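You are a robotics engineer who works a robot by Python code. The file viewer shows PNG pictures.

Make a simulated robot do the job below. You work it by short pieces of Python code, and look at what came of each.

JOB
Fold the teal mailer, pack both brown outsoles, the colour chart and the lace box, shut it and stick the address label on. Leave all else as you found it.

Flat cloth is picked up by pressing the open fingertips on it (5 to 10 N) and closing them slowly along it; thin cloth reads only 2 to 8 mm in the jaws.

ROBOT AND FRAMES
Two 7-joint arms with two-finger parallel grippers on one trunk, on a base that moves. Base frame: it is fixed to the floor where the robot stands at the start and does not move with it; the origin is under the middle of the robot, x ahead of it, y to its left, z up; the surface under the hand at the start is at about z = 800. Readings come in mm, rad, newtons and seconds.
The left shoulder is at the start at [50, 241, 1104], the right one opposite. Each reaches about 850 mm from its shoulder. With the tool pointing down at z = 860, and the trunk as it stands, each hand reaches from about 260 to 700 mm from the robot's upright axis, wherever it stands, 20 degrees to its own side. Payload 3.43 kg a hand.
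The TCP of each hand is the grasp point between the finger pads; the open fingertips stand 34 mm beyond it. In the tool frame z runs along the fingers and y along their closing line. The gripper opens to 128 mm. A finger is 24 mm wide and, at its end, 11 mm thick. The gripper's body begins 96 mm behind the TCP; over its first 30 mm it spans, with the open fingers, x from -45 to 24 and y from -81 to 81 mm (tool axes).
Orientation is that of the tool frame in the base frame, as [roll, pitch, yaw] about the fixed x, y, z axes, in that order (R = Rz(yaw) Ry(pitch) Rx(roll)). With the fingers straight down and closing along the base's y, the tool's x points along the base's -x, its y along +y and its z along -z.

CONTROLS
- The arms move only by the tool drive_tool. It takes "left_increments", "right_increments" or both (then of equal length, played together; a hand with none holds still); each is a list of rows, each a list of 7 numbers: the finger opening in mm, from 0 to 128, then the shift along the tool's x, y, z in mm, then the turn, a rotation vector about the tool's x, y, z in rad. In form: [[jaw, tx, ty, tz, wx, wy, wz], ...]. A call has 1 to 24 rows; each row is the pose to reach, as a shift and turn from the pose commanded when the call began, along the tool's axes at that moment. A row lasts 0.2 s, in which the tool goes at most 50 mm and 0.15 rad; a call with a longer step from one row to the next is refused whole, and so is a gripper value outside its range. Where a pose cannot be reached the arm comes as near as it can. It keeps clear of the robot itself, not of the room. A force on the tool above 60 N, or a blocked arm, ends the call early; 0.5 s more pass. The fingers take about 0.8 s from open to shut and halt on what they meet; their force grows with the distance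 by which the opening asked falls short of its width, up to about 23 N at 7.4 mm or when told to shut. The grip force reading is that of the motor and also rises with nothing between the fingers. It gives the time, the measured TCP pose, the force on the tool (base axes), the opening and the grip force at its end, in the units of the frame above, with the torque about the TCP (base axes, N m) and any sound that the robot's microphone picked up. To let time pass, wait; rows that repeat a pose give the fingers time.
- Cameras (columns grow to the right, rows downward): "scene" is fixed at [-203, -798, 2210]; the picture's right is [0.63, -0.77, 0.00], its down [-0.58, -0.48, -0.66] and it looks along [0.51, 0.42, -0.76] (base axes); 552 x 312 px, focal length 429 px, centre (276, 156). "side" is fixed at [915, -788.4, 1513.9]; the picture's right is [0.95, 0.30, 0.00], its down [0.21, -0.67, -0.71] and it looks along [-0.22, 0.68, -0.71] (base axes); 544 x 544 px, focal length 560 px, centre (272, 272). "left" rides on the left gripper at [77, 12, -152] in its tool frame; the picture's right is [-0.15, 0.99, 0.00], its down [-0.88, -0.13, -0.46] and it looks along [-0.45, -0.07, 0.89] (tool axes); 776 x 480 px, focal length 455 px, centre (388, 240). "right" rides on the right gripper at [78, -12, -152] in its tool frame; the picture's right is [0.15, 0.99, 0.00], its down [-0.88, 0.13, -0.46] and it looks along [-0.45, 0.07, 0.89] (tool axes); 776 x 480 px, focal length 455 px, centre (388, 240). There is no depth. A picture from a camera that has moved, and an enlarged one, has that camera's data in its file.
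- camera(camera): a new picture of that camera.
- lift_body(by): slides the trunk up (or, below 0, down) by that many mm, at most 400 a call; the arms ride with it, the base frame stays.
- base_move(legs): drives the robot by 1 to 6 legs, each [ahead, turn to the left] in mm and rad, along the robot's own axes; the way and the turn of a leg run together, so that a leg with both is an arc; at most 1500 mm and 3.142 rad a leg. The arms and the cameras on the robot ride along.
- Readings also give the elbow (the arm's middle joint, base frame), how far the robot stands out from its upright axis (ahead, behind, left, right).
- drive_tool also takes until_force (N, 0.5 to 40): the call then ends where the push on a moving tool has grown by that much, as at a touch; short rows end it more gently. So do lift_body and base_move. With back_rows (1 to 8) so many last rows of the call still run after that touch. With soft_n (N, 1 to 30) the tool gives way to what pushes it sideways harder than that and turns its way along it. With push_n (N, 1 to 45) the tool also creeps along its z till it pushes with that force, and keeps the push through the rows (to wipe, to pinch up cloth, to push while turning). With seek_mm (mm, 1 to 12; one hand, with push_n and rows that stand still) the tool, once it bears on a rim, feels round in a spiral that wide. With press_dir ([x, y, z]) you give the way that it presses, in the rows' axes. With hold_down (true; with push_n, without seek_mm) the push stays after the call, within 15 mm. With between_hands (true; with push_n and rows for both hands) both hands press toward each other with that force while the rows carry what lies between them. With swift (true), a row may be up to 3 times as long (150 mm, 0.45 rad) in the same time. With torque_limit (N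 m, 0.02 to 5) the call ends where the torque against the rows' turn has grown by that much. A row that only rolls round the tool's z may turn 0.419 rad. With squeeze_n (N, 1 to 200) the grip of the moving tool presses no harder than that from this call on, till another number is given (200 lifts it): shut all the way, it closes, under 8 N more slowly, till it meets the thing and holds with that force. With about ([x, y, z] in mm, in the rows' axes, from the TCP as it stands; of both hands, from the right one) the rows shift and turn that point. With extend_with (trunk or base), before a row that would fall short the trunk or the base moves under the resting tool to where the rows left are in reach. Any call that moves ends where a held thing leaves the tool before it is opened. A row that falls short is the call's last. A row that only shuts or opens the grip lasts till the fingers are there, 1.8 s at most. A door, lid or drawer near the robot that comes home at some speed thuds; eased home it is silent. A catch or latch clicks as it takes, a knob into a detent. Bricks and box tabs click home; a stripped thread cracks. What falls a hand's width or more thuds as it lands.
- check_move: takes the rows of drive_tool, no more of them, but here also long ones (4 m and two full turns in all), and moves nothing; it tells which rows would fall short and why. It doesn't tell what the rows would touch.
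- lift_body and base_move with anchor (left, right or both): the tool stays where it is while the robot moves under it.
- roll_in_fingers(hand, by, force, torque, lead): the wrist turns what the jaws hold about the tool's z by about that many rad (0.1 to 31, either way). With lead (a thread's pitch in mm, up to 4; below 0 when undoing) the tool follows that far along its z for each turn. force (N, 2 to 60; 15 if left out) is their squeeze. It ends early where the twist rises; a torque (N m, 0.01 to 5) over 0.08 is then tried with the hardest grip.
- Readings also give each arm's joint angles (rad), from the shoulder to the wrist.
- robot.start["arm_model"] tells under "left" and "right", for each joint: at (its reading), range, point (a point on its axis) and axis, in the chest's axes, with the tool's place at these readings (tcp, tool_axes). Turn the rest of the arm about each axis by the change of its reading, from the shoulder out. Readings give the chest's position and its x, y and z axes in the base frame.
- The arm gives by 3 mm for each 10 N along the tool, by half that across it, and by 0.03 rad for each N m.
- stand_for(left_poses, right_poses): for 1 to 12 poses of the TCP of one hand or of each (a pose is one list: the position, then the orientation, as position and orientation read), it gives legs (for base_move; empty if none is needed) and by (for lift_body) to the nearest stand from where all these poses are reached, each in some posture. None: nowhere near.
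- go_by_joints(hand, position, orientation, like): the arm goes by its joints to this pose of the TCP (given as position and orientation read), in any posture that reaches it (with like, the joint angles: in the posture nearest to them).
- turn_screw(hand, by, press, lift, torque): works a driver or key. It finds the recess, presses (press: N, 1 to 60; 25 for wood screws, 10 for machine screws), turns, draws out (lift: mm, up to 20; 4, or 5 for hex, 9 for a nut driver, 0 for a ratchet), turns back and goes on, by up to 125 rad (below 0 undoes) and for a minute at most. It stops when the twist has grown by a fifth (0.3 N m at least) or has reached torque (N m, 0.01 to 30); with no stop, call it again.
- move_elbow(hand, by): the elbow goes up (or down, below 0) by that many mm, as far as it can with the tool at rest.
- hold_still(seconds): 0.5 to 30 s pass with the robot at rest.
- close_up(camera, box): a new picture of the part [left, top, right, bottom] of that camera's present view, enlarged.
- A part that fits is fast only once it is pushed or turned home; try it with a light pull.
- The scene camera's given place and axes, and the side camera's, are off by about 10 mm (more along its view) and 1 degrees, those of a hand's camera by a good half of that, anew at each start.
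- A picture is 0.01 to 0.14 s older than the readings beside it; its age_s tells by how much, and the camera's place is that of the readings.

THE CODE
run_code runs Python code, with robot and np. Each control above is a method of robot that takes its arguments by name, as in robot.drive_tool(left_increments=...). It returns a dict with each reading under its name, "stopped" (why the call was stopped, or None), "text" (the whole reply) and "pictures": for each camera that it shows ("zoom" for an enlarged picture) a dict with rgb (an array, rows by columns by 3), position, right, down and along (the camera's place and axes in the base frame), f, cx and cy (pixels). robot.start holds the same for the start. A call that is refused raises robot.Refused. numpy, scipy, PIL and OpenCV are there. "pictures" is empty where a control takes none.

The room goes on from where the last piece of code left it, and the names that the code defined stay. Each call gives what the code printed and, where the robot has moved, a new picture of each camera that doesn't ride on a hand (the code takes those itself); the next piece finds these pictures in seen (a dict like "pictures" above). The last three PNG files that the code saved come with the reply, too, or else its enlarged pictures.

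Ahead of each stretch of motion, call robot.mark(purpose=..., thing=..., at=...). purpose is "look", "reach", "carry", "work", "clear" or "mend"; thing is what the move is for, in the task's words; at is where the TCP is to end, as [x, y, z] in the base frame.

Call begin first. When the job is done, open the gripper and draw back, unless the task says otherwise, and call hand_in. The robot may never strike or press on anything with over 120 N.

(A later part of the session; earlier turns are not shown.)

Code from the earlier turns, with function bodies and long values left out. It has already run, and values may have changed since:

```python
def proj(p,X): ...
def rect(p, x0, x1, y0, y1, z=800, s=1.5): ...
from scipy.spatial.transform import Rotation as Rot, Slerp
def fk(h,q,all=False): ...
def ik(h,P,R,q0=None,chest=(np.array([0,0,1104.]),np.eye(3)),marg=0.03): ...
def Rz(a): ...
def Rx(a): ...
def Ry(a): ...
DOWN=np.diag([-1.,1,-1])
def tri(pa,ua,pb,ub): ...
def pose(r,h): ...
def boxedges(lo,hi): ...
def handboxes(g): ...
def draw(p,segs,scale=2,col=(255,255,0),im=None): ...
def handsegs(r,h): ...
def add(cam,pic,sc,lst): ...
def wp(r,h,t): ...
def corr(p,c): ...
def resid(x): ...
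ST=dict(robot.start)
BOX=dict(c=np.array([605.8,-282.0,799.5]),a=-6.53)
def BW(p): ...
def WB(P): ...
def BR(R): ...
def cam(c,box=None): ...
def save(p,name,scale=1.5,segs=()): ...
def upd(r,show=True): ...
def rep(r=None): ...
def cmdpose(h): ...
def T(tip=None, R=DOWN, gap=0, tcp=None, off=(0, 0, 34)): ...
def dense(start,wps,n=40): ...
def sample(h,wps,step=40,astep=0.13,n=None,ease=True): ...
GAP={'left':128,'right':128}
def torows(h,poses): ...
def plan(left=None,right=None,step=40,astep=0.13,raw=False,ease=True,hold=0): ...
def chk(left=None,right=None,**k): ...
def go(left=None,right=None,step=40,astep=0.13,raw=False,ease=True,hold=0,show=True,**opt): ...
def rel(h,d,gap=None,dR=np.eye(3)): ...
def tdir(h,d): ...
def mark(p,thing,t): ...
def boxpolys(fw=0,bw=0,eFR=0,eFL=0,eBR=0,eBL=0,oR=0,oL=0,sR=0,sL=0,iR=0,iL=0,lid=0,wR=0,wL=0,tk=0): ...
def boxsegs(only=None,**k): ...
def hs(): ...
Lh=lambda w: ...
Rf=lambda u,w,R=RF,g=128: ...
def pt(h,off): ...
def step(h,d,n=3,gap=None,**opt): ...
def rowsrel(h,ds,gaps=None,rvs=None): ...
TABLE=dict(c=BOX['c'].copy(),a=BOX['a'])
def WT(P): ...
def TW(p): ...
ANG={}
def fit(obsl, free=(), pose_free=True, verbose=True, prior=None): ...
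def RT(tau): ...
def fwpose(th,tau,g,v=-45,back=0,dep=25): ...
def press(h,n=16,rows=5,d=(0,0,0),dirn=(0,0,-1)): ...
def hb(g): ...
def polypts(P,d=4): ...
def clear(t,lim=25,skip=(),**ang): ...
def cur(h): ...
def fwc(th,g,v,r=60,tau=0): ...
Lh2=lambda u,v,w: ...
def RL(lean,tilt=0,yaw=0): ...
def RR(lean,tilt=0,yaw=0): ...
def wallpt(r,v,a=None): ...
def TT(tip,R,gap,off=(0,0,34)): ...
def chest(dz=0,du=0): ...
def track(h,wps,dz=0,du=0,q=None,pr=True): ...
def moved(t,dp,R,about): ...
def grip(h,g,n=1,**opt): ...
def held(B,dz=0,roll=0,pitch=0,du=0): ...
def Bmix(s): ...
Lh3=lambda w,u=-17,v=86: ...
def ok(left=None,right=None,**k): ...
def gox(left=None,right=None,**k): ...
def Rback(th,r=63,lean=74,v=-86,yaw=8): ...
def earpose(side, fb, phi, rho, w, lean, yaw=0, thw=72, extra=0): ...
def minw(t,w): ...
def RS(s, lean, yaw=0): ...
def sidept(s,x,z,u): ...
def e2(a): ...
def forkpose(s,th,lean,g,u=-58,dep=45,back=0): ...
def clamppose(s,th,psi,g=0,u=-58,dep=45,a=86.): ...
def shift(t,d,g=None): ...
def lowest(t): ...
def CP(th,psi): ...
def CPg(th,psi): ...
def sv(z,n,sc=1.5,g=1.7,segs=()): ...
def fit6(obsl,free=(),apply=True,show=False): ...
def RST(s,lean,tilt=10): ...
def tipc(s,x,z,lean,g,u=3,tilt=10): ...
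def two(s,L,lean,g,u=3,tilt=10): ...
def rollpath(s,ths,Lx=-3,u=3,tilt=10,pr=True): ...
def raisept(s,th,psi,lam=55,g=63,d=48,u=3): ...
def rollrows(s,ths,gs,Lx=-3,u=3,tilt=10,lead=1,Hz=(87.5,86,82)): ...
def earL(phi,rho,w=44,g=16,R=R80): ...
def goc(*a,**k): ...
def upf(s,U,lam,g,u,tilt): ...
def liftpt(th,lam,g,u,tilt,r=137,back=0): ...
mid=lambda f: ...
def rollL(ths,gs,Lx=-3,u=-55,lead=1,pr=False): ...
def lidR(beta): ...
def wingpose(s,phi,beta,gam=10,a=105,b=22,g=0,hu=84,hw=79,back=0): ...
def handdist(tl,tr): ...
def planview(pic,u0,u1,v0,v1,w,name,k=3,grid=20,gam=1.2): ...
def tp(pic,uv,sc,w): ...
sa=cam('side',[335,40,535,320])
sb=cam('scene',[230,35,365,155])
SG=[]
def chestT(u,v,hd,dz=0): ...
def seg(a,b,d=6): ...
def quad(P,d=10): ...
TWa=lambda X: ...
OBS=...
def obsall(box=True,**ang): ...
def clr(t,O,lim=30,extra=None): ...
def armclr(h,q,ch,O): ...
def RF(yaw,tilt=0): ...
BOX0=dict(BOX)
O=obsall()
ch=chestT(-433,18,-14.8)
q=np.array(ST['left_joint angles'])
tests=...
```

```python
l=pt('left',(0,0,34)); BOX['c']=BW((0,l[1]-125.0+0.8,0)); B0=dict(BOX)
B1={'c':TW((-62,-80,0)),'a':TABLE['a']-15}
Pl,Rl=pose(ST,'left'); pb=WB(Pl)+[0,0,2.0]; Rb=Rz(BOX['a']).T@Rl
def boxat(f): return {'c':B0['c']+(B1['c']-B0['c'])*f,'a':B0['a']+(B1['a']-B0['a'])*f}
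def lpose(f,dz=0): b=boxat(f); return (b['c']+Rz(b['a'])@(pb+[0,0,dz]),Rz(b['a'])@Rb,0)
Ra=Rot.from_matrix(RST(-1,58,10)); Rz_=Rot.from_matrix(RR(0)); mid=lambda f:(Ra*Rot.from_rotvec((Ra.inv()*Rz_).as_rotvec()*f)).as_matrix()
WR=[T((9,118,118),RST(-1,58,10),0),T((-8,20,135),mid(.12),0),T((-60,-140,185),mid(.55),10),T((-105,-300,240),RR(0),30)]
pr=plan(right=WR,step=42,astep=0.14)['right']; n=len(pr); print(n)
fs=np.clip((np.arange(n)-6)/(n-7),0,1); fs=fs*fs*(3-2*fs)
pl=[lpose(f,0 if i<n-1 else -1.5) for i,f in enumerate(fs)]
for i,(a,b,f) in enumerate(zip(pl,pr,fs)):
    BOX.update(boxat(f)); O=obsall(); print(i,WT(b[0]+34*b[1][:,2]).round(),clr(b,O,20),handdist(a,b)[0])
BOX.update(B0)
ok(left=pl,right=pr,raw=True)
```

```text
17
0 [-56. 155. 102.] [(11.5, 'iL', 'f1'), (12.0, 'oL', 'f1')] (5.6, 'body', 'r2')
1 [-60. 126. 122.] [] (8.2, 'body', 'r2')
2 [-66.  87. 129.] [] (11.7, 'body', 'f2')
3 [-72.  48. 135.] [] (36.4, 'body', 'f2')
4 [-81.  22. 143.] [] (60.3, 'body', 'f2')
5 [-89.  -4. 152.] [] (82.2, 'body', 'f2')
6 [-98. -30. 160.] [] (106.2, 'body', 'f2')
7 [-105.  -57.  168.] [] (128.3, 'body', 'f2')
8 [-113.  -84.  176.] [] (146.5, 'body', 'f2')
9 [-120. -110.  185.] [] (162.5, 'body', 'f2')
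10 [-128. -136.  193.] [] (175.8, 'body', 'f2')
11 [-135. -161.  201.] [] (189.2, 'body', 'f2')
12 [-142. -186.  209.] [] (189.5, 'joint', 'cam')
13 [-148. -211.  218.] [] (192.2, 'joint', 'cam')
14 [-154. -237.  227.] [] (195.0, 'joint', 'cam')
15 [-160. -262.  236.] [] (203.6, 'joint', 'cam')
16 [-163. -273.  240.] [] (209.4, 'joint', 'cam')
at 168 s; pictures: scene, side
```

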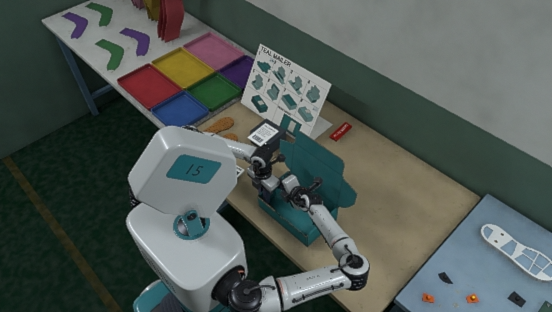

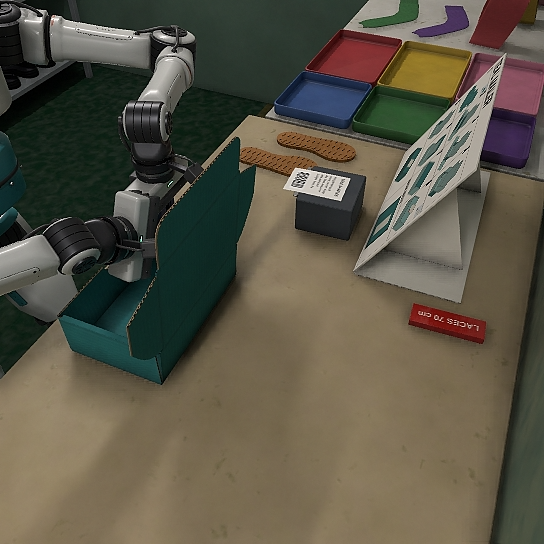

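```python
mark('carry','teal mailer: aside, clear of the way to the lace box',pl[-1])
goc(left=pl,right=pr,raw=True,squeeze_n=200)
BOX.update(B1); rep()
# where the hand must be now so that the base's arc brings it over the near outsole
x0,y0,h0=ST['robot x, y, heading']; h0=np.arctan2(ST['chest axes'][0][1],ST['chest axes'][0][0]); LEG=(115,-0.272)
rad=LEG[0]/LEG[1]; dloc_=np.array([rad*np.sin(LEG[1]),rad*(1-np.cos(LEG[1])),0]); p0=np.array([x0,y0,0]); p1=p0+Rz(np.degrees(h0))@dloc_
print('base after',WT(p1+[0,0,800]),np.degrees(h0+LEG[1])-TABLE['a'])
def before(t): Rd=Rz(-np.degrees(LEG[1])); return (p0+Rd@(t[0]-p1),Rd@t[1],t[2])
hov=before(TT((-70,500,105),RF(0),76)); print(WT(hov[0]))
c=cmdpose('left'); c=(c[0],c[1],30)
W=[shift(c,(0,0,50)),shift(c,(-4,12,104)),((hov[0]+shift(c,(0,0,115))[0])/2+[0,0,8],Rz(15)@c[1],60),hov]
pl=[c]+plan(left=W,step=45)['left']; pl=[(t[0],t[1],max(t[2],30)) for t in pl]
O=obsall(); print([clr(t,O,8) for t in pl])
mark('reach','near brown outsole',TT((-62,503,2),RF(0),75))
goc(left=pl,raw=True)
```

```text
t 173.0 stopped: None | left joints allow a turn about the tool's z of: [3.84, -2.094] / right joints allow a turn about the tool's z of: [3.84, -2.269]
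  l tcp [-16.7  26.1  41.1] tip [-16.9  26.5   7.1] F [-0.7  4.3 10. ] T [-0.2  -0.12  0.16] gap 8.7 23.7 z [-0.    0.01 -1.  ] q [ 1.41  0.22 -1.44  1.47 -1.74  1.66  0.96]
  r tcp [-103.1 -297.5  277.3] tip [-103.6 -299.3  243.4] F [-0.  -0.6 -0.2] T [-0.01 -0.03  0.  ] gap 29.5 0.0 z [-0.02 -0.05 -1.  ] q [ 2.24  1.02 -1.72  1.84 -1.14  1.94 -0.72]
t 173.0 stopped: None | left joints allow a turn about the tool's z of: [3.84, -2.094] / right joints allow a turn about the tool's z of: [3.84, -2.269]
  l tcp [-52.8 125.5  41.1] tip [-53.1 125.8   7.1] F [-1.9  3.9 10. ] T [-0.16 -0.17  0.16] gap 8.7 23.7 z [-0.01  0.01 -1.  ] q [ 1.41  0.22 -1.44  1.47 -1.74  1.66  0.96]
  r tcp [ -46.5 -209.4  277.3] tip [ -46.5 -211.3  243.4] F [ 0.1 -0.6 -0.2] T [ 0.   -0.03  0.  ] gap 29.5 0.0 z [-0.   -0.06 -1.  ] q [ 2.24  1.02 -1.72  1.84 -1.14  1.94 -0.72]
base after [-433.87   17.4     0.  ] -14.868231387160797
[-326.8   594.14  139.  ]
[[(2.4, 'base', 'f1')], [], [(4.1, 'iL', 'f1')], [], [], [], [], [], [], [], [], [], [], [], [], [], [], []]
t 177.9 stopped: None | left joints allow a turn about the tool's z of: [3.142, -2.793]
  l tcp [-426.7  582.6  141.9] tip [-426.6  582.6  107.9] F [-0.2 -1.2  0.5] T [ 0.04 -0.02  0.  ] gap 76.0 0.0 z [ 0.  0. -1.] q [ 1.55  1.99 -1.31  1.95 -1.47  1.79  0.23]
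  r tcp [ -44.8 -208.3  276.6] tip [ -44.9 -210.2  242.7] F [-0.6  0.3  0. ] T [-0.02  0.01 -0.03] gap 29.5 0.0 z [-0.   -0.06 -1.  ] q [ 2.26  1.02 -1.74  1.83 -1.13  1.93 -0.72]
at 178 s; pictures: scene, side
```

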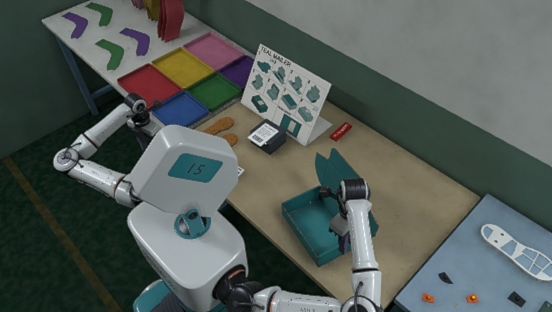

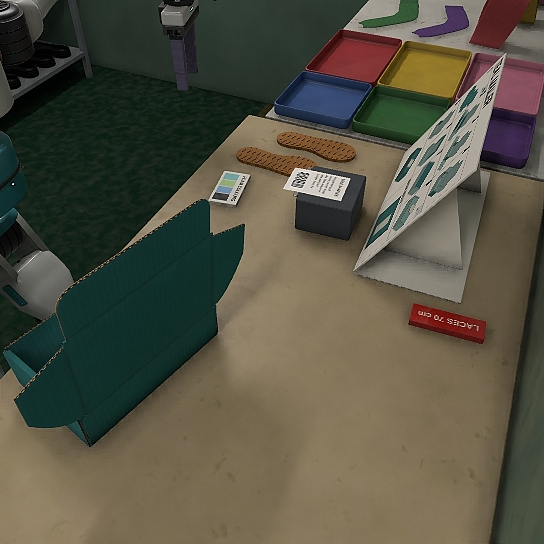

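```python
mark('reach','near brown outsole',TT((-70,500,105),RF(0),75))
r=upd(robot.base_move(legs=[list(LEG)]))
print(ST['robot x, y, heading'],WT(ST['chest position']),np.degrees(np.arctan2(ST['chest axes'][0][1],ST['chest axes'][0][0]))-TABLE['a'])
P,R=pose(ST,'left'); print(WT(P+34*R[:,2]),WT(ST['left_elbow']))
q=cam('left'); sv(q,'a.png',1.5,1.1); planview(q,-200,120,300,700,9,'b.png',k=2.5,gam=1.1)
```

```text
t 179.6 stopped: None | 
  l tcp [-152.2  555.3  141.5] tip [-152.4  555.5  107.5] F [ 0.6 -1.   0. ] T [0.01 0.02 0.02] gap 76.0 0.1 z [-0.01  0.01 -1.  ] q [ 1.55  1.98 -1.31  1.96 -1.48  1.79  0.24]
  r tcp [  -0.3 -310.4  278. ] tip [  -0.9 -312.3  244.1] F [ 0.9 -1.  -0.1] T [ 0.03 -0.01  0.  ] gap 29.5 0.0 z [-0.02 -0.05 -1.  ] q [ 2.26  1.02 -1.74  1.83 -1.13  1.93 -0.72]
[172.6, -213.8, -0.383] [-436.44   15.87  302.4 ] -15.026684535572734
[-65.41 496.05 107.5 ] [-354.14  546.47  310.4 ]
at 180 s; pictures: scene, side, a.png, b.png
```

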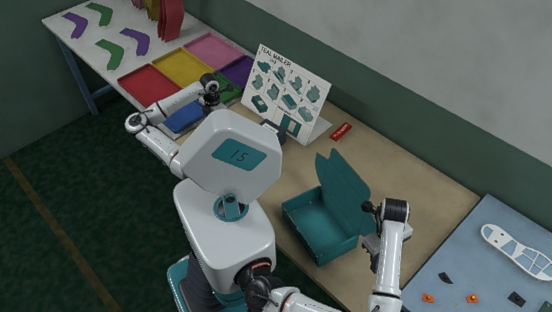

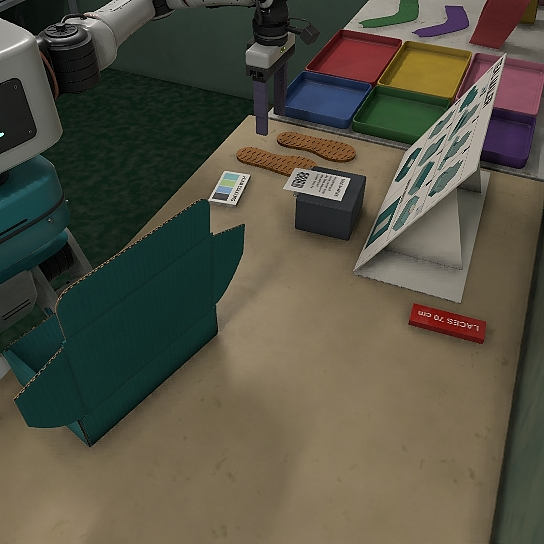

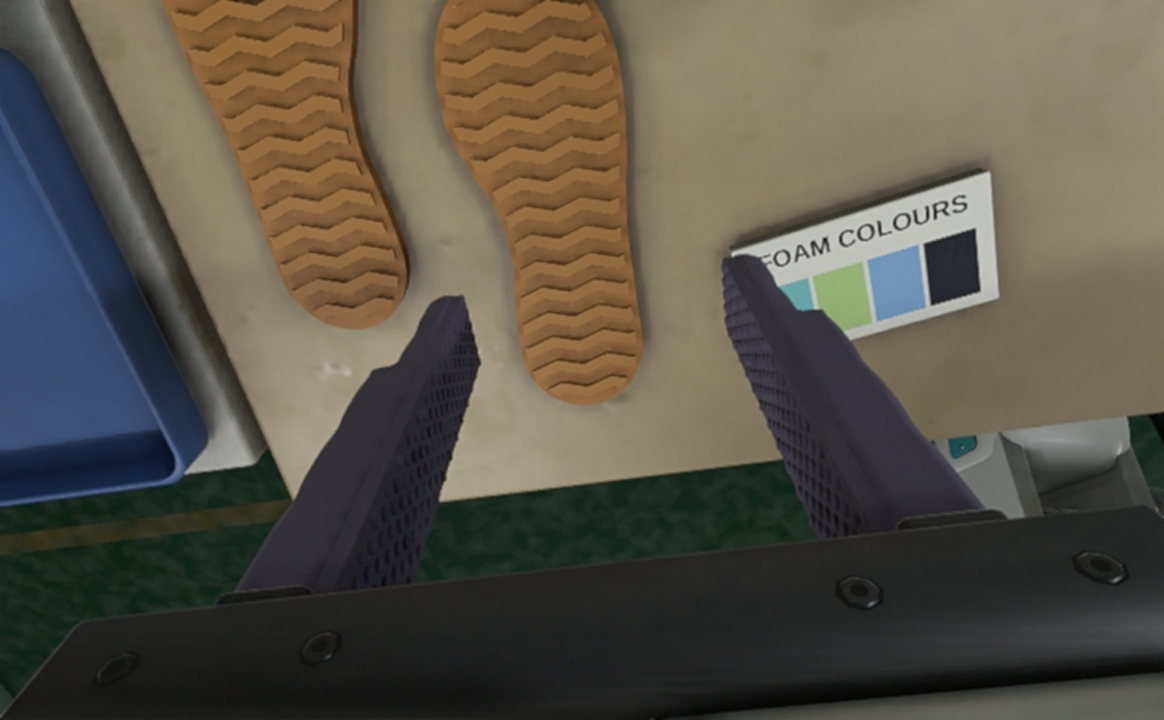

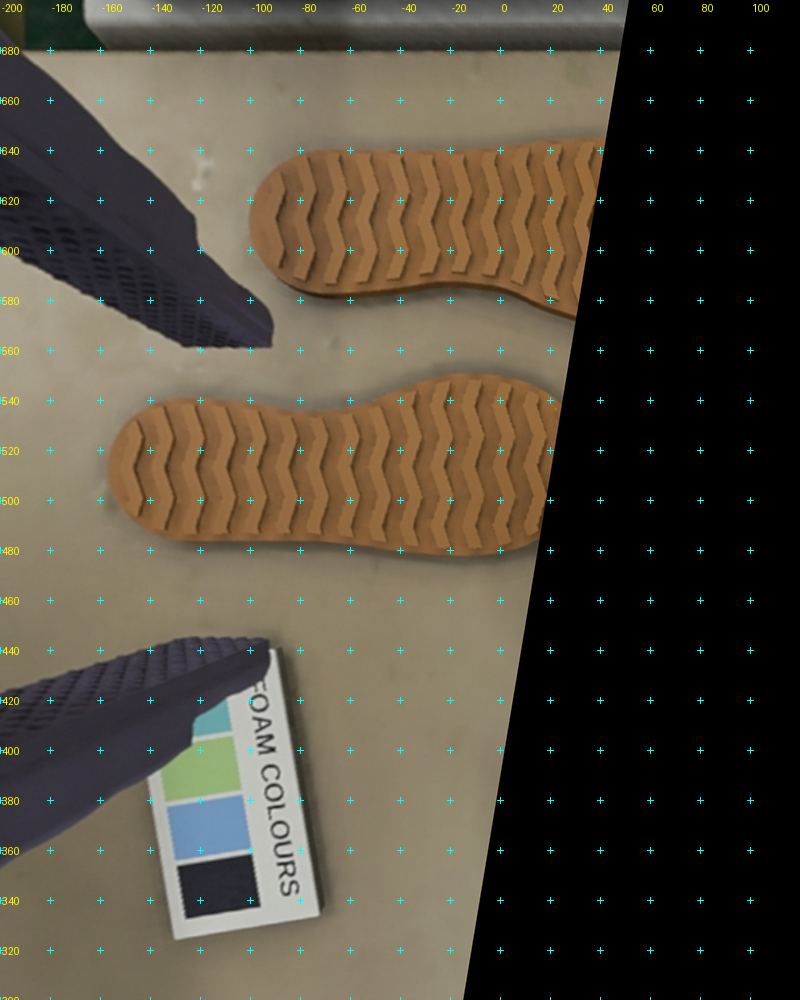

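```python
def tipT(h): P,R=pose(ST,h); return WT(P+34*R[:,2]).round(1)
def grasp(h,t,pre,thing,tol=0.8,g=0,step=34,**k):
    mark('reach',thing,t)
    goc(**{h:pre+[t]},step=step,show=False); print('at',tipT(h),ST[h+'_ft_force'])
    P,R=pose(ST,h); dz=t[0][2]-P[2]; F=ST[h+'_ft_force'][2]
    d=[0,0,dz if (abs(dz)>tol and F<2) else 0]
    GAP[h]=g; r=upd(robot.drive_tool(**{h+'_increments':[[g]+(R.T@np.array(d)).tolist()+[0,0,0]]*(2 if d[2] else 1)},**k),False)
    if ST[h+'_finger_force']<10: upd(robot.drive_tool(**{h+'_increments':[[g,0,0,0,0,0,0]]}),False)
    print('held',tipT(h),'gap',ST[h+'_finger_gap'],ST[h+'_finger_force'],'F',ST[h+'_ft_force'],r['stopped'])
t=TT((-68,510,0.8),RF(0.5),72)
grasp('left',t,[TT((-68,509,35),RF(0.5),72)],'near brown outsole')
q=cam('left'); sv(q,'a.png',1.5,1.1)
sx=cam('scene',[270,140,390,270]); sv(sx,'b.png',2.5,1.3)
```

```text
at [-68.1 508.3  -0.3] [-0.2, -0.3, 5.1]
held [-68.4 508.4  -0.1] gap 55.5 22.7 F [0.1, 0.8, 5.2] None
at 182 s; pictures: scene, side, a.png, b.png
```

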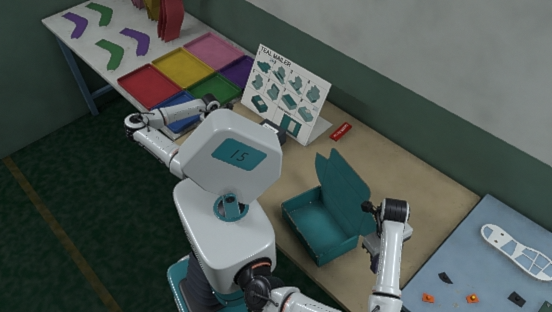

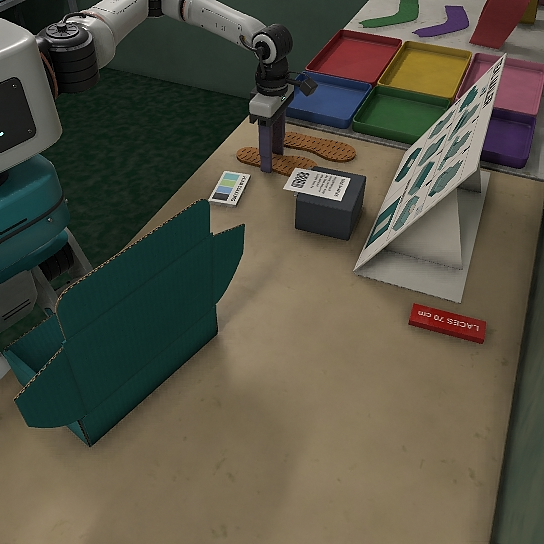

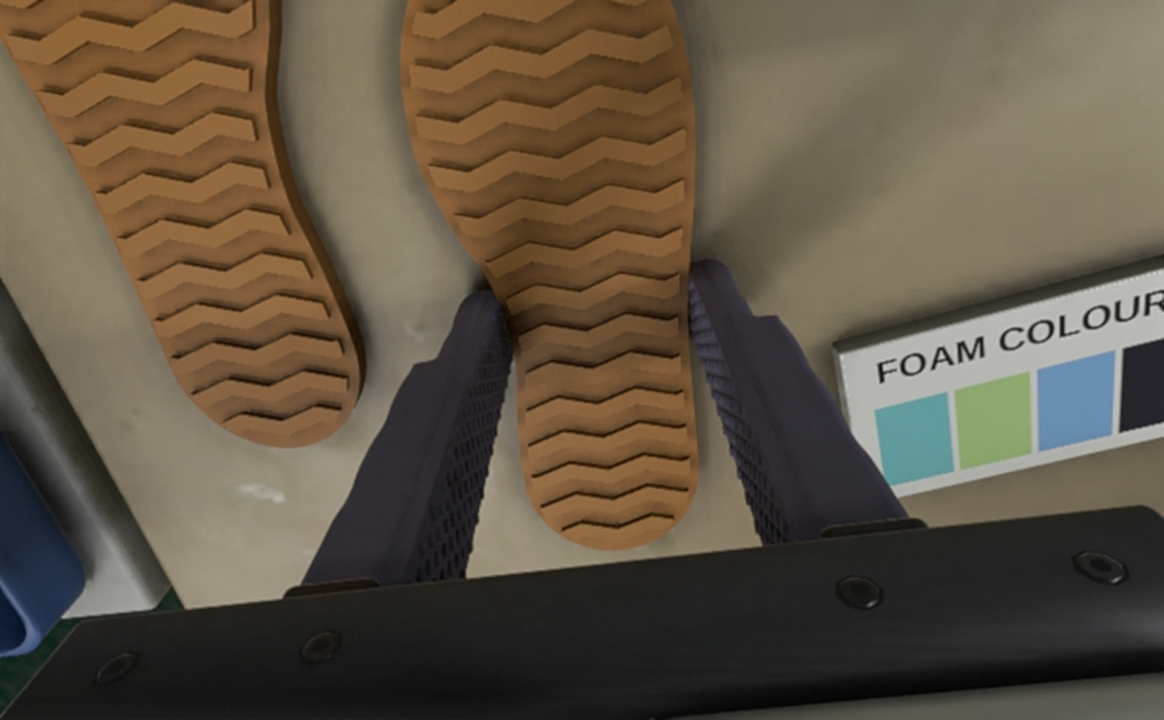

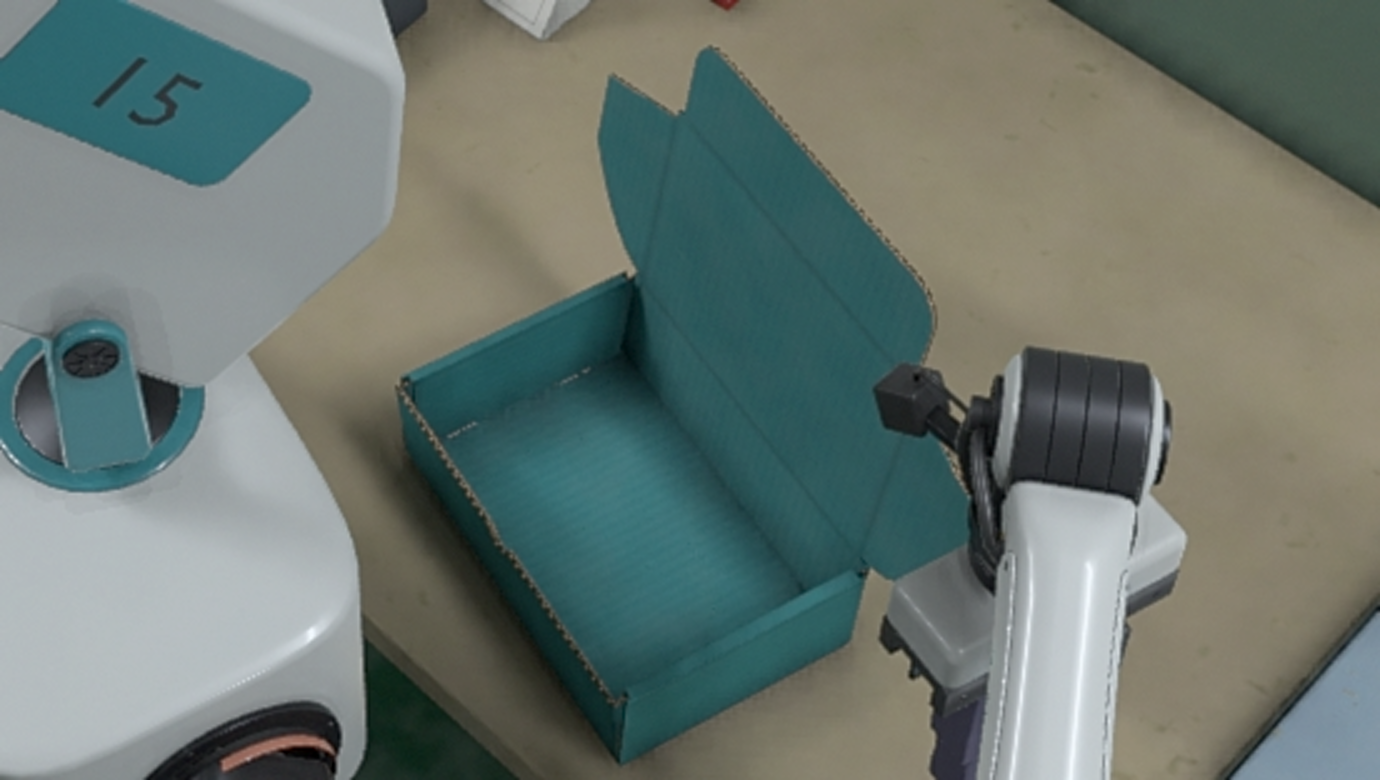

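```python
p=cam('side',[0,185,275,460]); sv(p,'a.png',2,1.3,boxsegs(['base','front','back','lid','tuck','wL','wR'],**ANG))
```

```text
at 182 s; pictures: a.png
```

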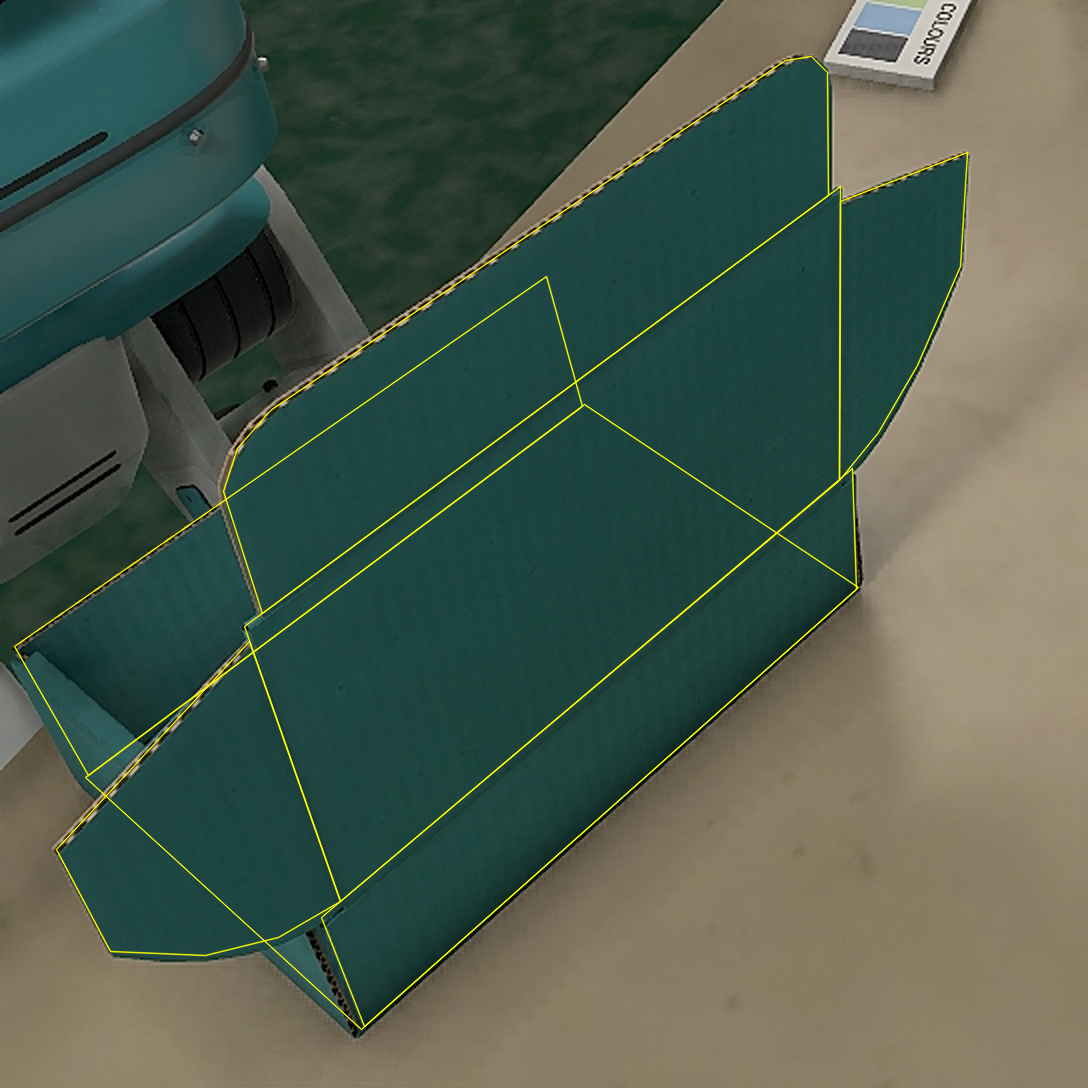

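```python
def carry(h,W,thing,extra,step=45,lim=6,skip=('base',),**k):
    pl=plan(**{h:W},step=step,astep=0.14)[h]; O={n:X for n,X in obsall().items() if n not in skip}
    cs=[clr(t,O,25,extra) for t in pl]; worst=sorted(c for l in cs for c in l)[:4]; print(len(pl),'rows; nearest',worst)
    assert not worst or worst[0][0]>lim
    mark('carry',thing,W[-1]); return goc(**{h:pl},raw=True,**k)
SOLE={'item':((-90,-42,24),(104,42,34))}
W=[TT((-72,505,50),RF(-2),0),TT((-85,400,105),RF(-28),0),TT((-70,180,116),RF(-75),0),T((6,30,112),RL(0),0),T((8,7,80),RL(0),0),T((8,7,20),RL(0),0),T((8,7,4.2),RL(0),0)]
r=carry('left',W,'near brown outsole into the mailer',SOLE)
q=cam('left'); sv(q,'a.png',1.5,1.3); print(WT(ST['left_elbow']))
```

```text
19 rows; nearest [(8.7, 'label', 'item'), (19.2, 'label', 'item'), (21.8, 'iL', 'item'), (21.8, 'iL', 'item')]
t 186.6 stopped: None | left joints allow a turn about the tool's z of: [2.793, -3.142]
  l tcp [ 5.9  6.6 40.8] tip [6.  6.7 6.8] F [ 1.2 -0.6 -0.2] T [0.03 0.01 0.01] gap 54.2 20.9 z [ 0.  0. -1.] q [ 1.5   0.28 -1.58  1.79 -1.64  1.56 -0.06]
  r tcp [  -0.1 -310.4  278.2] tip [  -0.6 -312.2  244.3] F [-0.2 -0.6 -0.5] T [ 0.01 -0.02  0.01] gap 29.5 0.0 z [-0.02 -0.05 -1.  ] q [ 2.26  1.02 -1.74  1.83 -1.13  1.93 -0.72]
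[-14.57 221.38 284.5 ]
at 187 s; pictures: scene, side, a.png
```

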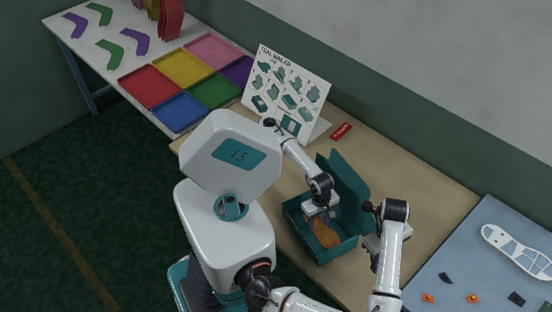

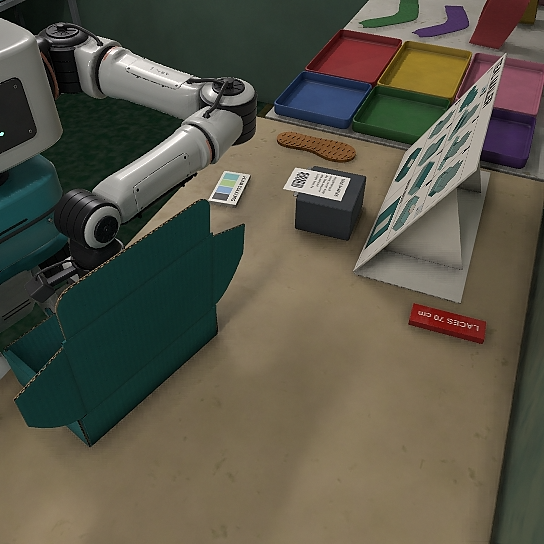

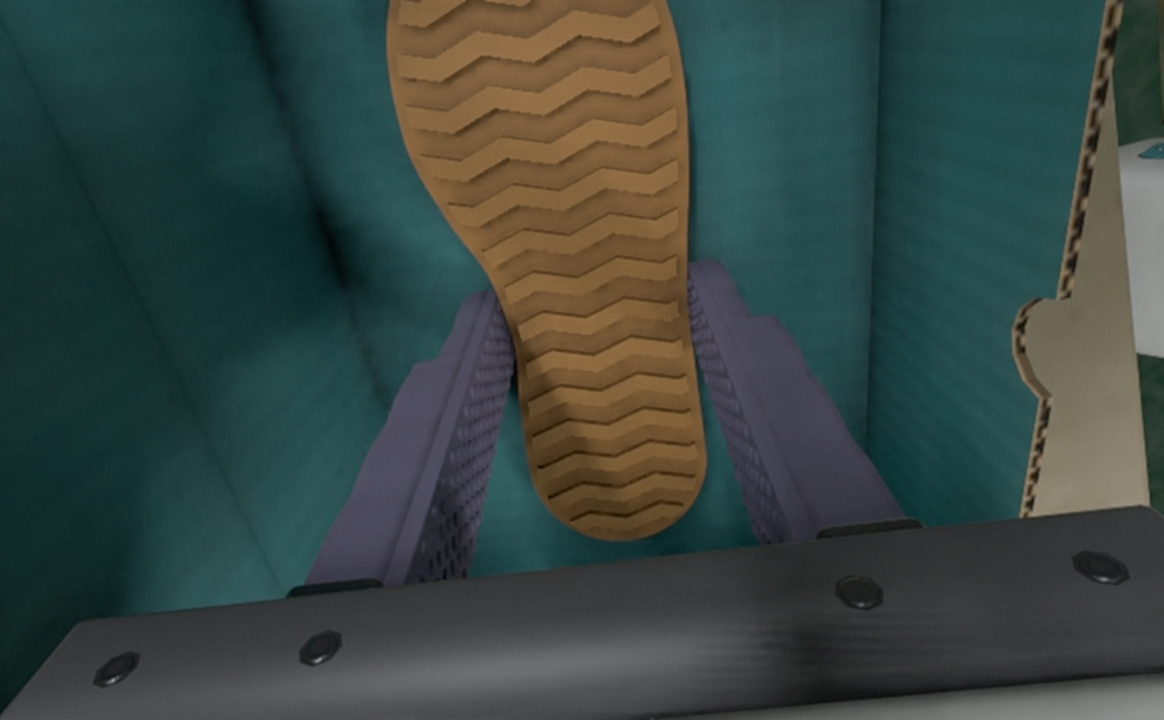

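```python
def release(h,g,dz=0,thing=''):
    rows=([[GAP[h]]+tdir(h,(0,0,dz))+[0,0,0]] if abs(dz)>0.7 else [])+[[g]+tdir(h,(0,0,dz if abs(dz)>0.7 else 0))+[0,0,0]]
    GAP[h]=g; upd(robot.drive_tool(**{h+'_increments':rows}),False); print('released at',pt(h,(0,0,34)).round(1),ST[h+'_finger_gap'],ST[h+'_ft_force'],ST['stopped'])
def checkpath(h,W,step=45,lim=6,skip=('base',),extra=None):
    pl=plan(**{h:W},step=step,astep=0.14)[h]; O={n:X for n,X in obsall().items() if n not in skip}
    worst=sorted(c for t in pl for c in clr(t,O,25,extra))[:3]; print(len(pl),'rows; nearest',worst); assert not worst or worst[0][0]>lim
release('left',72,-2.2)
t=TT((-12,614,1.5),RF(-0.5),76)
pre=[T((6,8,60),RL(0),72),T((2,50,110),RL(0),72),TT((-70,200,122),RF(-72),74),TT((-55,460,110),RF(-22),76),TT((-16,606,55),RF(-1),76),TT((-12,614,18),RF(-0.5),76)]
checkpath('left',pre+[t])
grasp('left',t,pre,'far brown outsole',step=45)
q=cam('left'); sv(q,'a.png',1.5,1.1)
sx=cam('scene',[270,160,380,270]); sv(sx,'b.png',2,1.3)
```

```text
released at [6.6 7.6 6.5] 72.3 [-0.4, 0.0, -0.4] None
20 rows; nearest []
at [-12.5 617.8  -0.8] [0.4, 1.9, 3.9]
held [-12.  617.4  -0.8] gap 54.8 23.3 F [0.9, 2.3, 2.6] None
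at 193 s; pictures: scene, side, a.png, b.png
```

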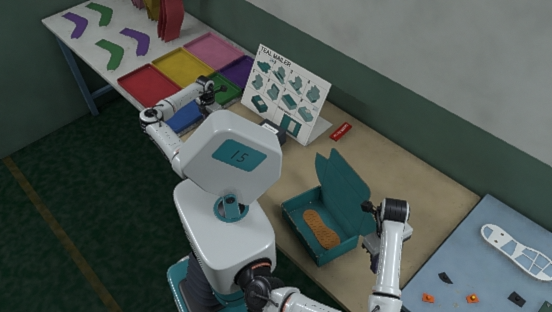

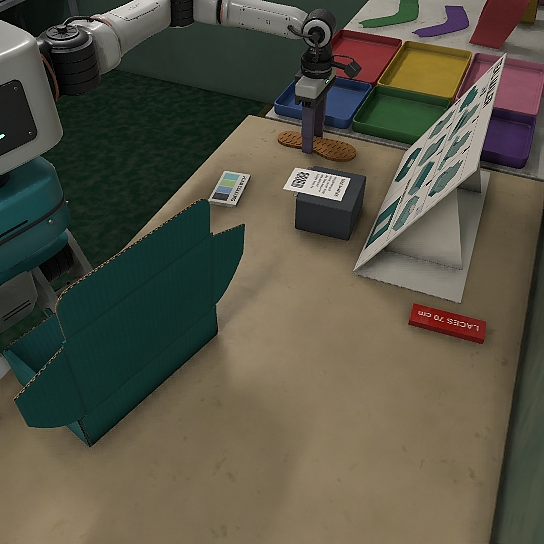

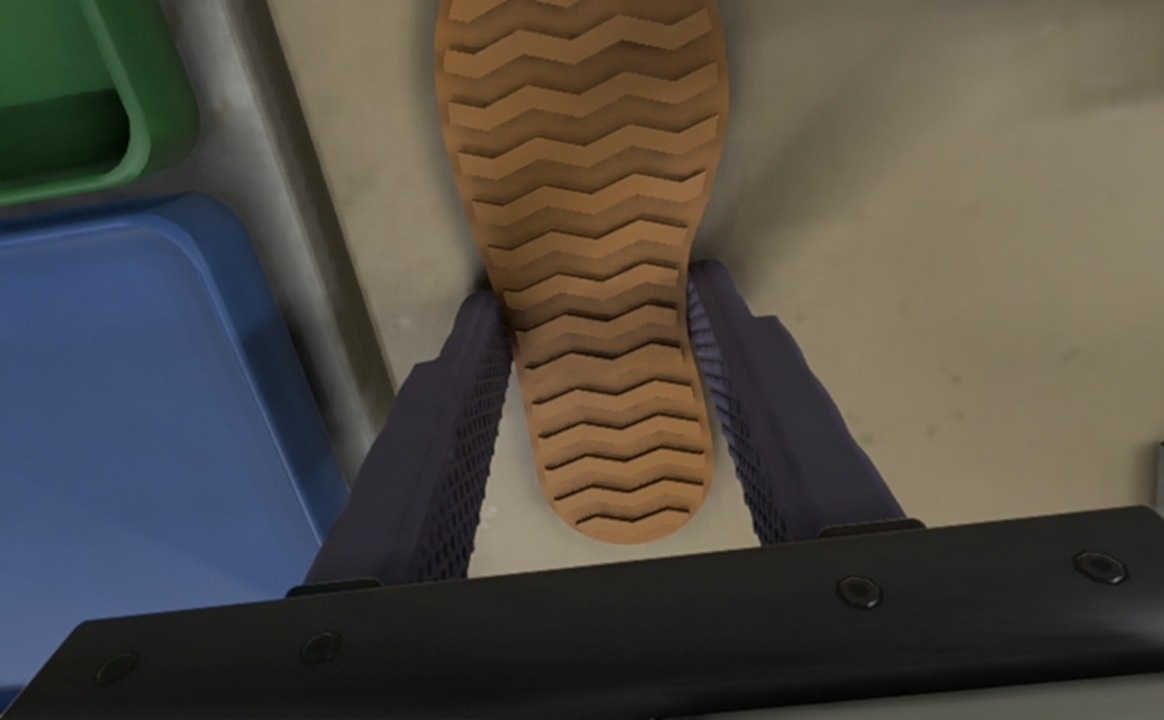

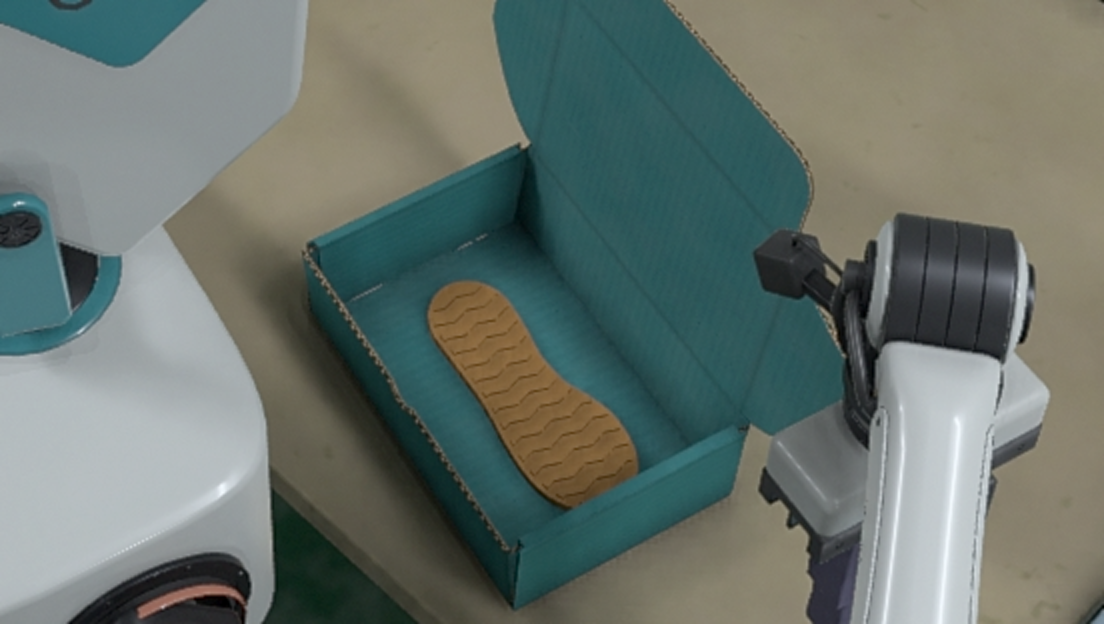

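```python
W=[TT((-22,608,55),RF(-2),0),TT((-72,470,112),RF(-22),0),TT((-75,190,118),RF(-75),0),T((8,30,114),RL(0),0),T((12,7,82),RL(0),0),T((12,7,28),RL(0),0),T((12,7,10.5),RL(0),0)]
r=carry('left',W,'far brown outsole into the mailer',SOLE)
q=cam('left'); sv(q,'a.png',1.5,1.3)
```

```text
21 rows; nearest [(19.3, 'lid', 'body'), (21.3, 'lid', 'body'), (21.8, 'iL', 'item'), (21.8, 'iL', 'item')]
t 197.8 stopped: None | left joints allow a turn about the tool's z of: [2.793, -3.142]
  l tcp [11.1  3.5 48.4] tip [11.   3.5 14.4] F [0.9 0.9 4.7] T [ 0.05  0.12 -0.05] gap 54.8 22.9 z [-0. -0. -1.] q [ 1.51  0.27 -1.55  1.76 -1.63  1.58 -0.09]
  r tcp [  -0.1 -309.6  277.9] tip [  -0.6 -311.4  244. ] F [-0.5  0.2 -0.1] T [-0.02  0.01 -0.02] gap 29.5 0.0 z [-0.01 -0.05 -1.  ] q [ 2.25  1.02 -1.72  1.83 -1.13  1.94 -0.72]
at 198 s; pictures: scene, side, a.png
```

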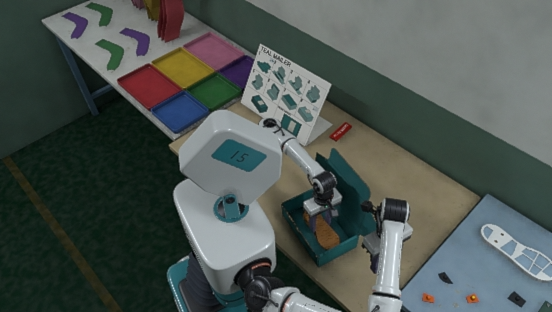

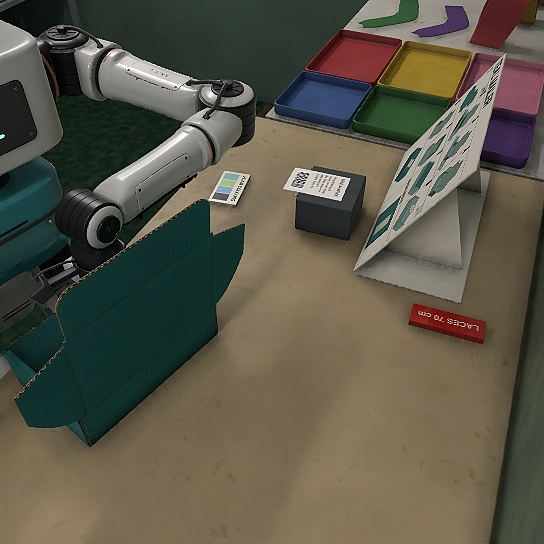

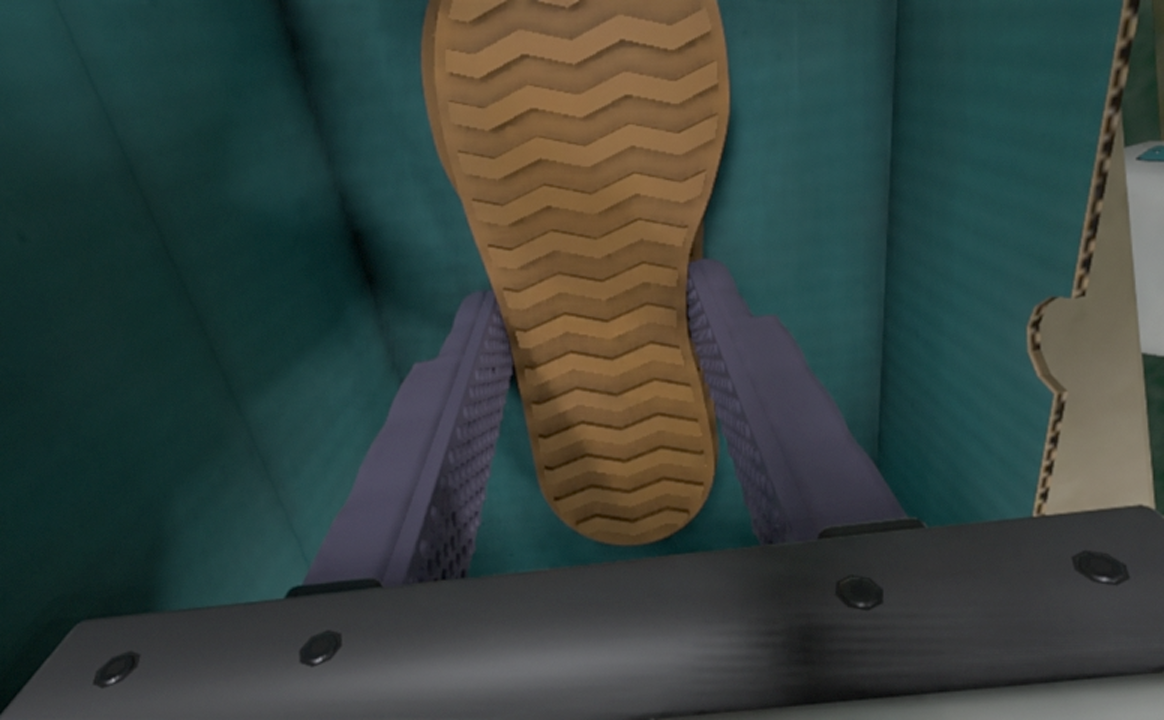

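```python
release('left',72)
t=TT((-109,381,3.0),RF(-80.5),82)
pre=[T((10,6,64),RL(0),72),T((4,50,110),RL(0),74),TT((-75,180,116),RF(-92),80),TT((-104,345,75),RF(-82),82),TT((-109,381,24),RF(-80.5),82)]
checkpath('left',pre+[t])
grasp('left',t,pre,'colour chart',step=45,tol=5)
q=cam('left'); sv(q,'a.png',1.5,1.1)
```

```text
released at [10.9  3.3 14.4] 71.4 [0.2, 0.6, -0.2] None
14 rows; nearest [(24.2, 'lid', 'body')]
at [-110.   384.     2.1] [0.5, -0.4, 1.1]
held [-110.   383.7    2.1] gap 58.9 22.9 F [0.1, -0.8, 0.4] None
at 204 s; pictures: scene, side, a.png
```

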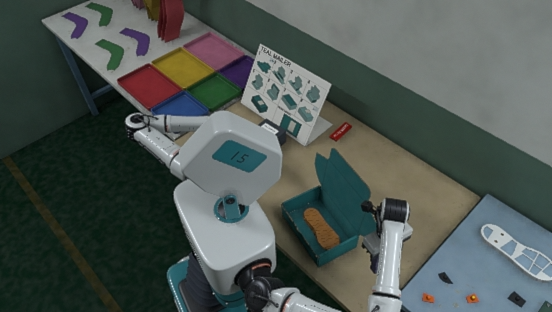

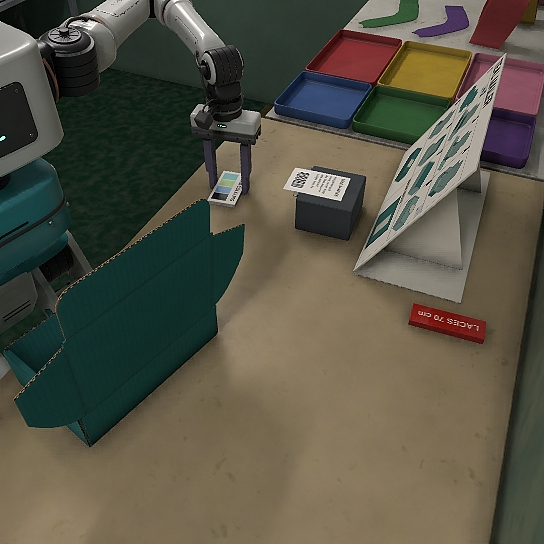

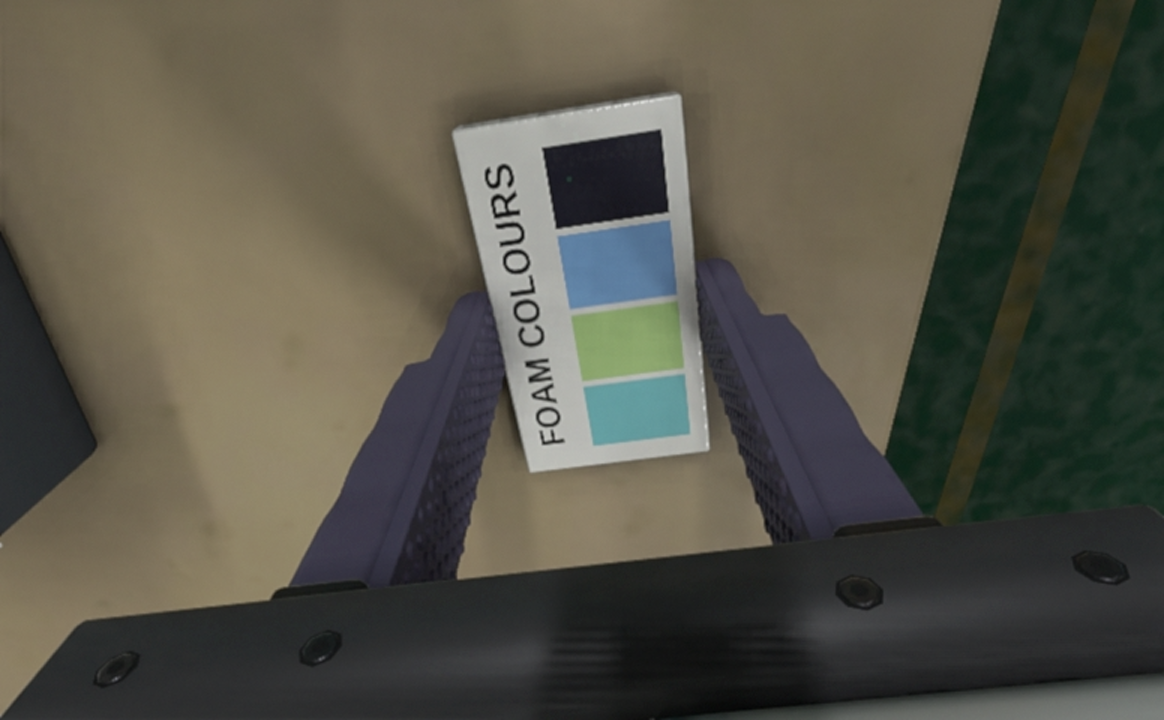

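```python
CH={'item':((-57,-30,26),(57,30,37))}
W=[TT((-108,368,60),RF(-82),0),TT((-80,190,112),RF(-95),0),T((6,25,112),RL(0),0),T((10,-8,84),RL(0),0),T((10,-8,42),RL(0),0),T((10,-8,26.5),RL(0),0)]
r=carry('left',W,'colour chart into the mailer',CH)
q=cam('left'); sv(q,'a.png',1.5,1.3)
```

```text
15 rows; nearest [(22.9, 'lid', 'body'), (24.9, 'lid', 'body')]
t 207.1 stopped: None | left joints allow a turn about the tool's z of: [2.793, -3.142]
  l tcp [ 8.9 -9.8 59.3] tip [ 9.  -9.7 25.3] F [0.2 2.3 6.2] T [ 0.12  0.12 -0.02] gap 58.9 23.5 z [ 0.  0. -1.] q [ 1.52  0.22 -1.54  1.73 -1.61  1.61 -0.06]
  r tcp [  -0.1 -309.5  277.6] tip [  -0.6 -311.3  243.7] F [ 0.1 -0.3  0.2] T [-0.    0.03 -0.02] gap 29.5 0.0 z [-0.01 -0.05 -1.  ] q [ 2.26  1.01 -1.74  1.82 -1.13  1.94 -0.73]
at 207 s; pictures: scene, side, a.png
```

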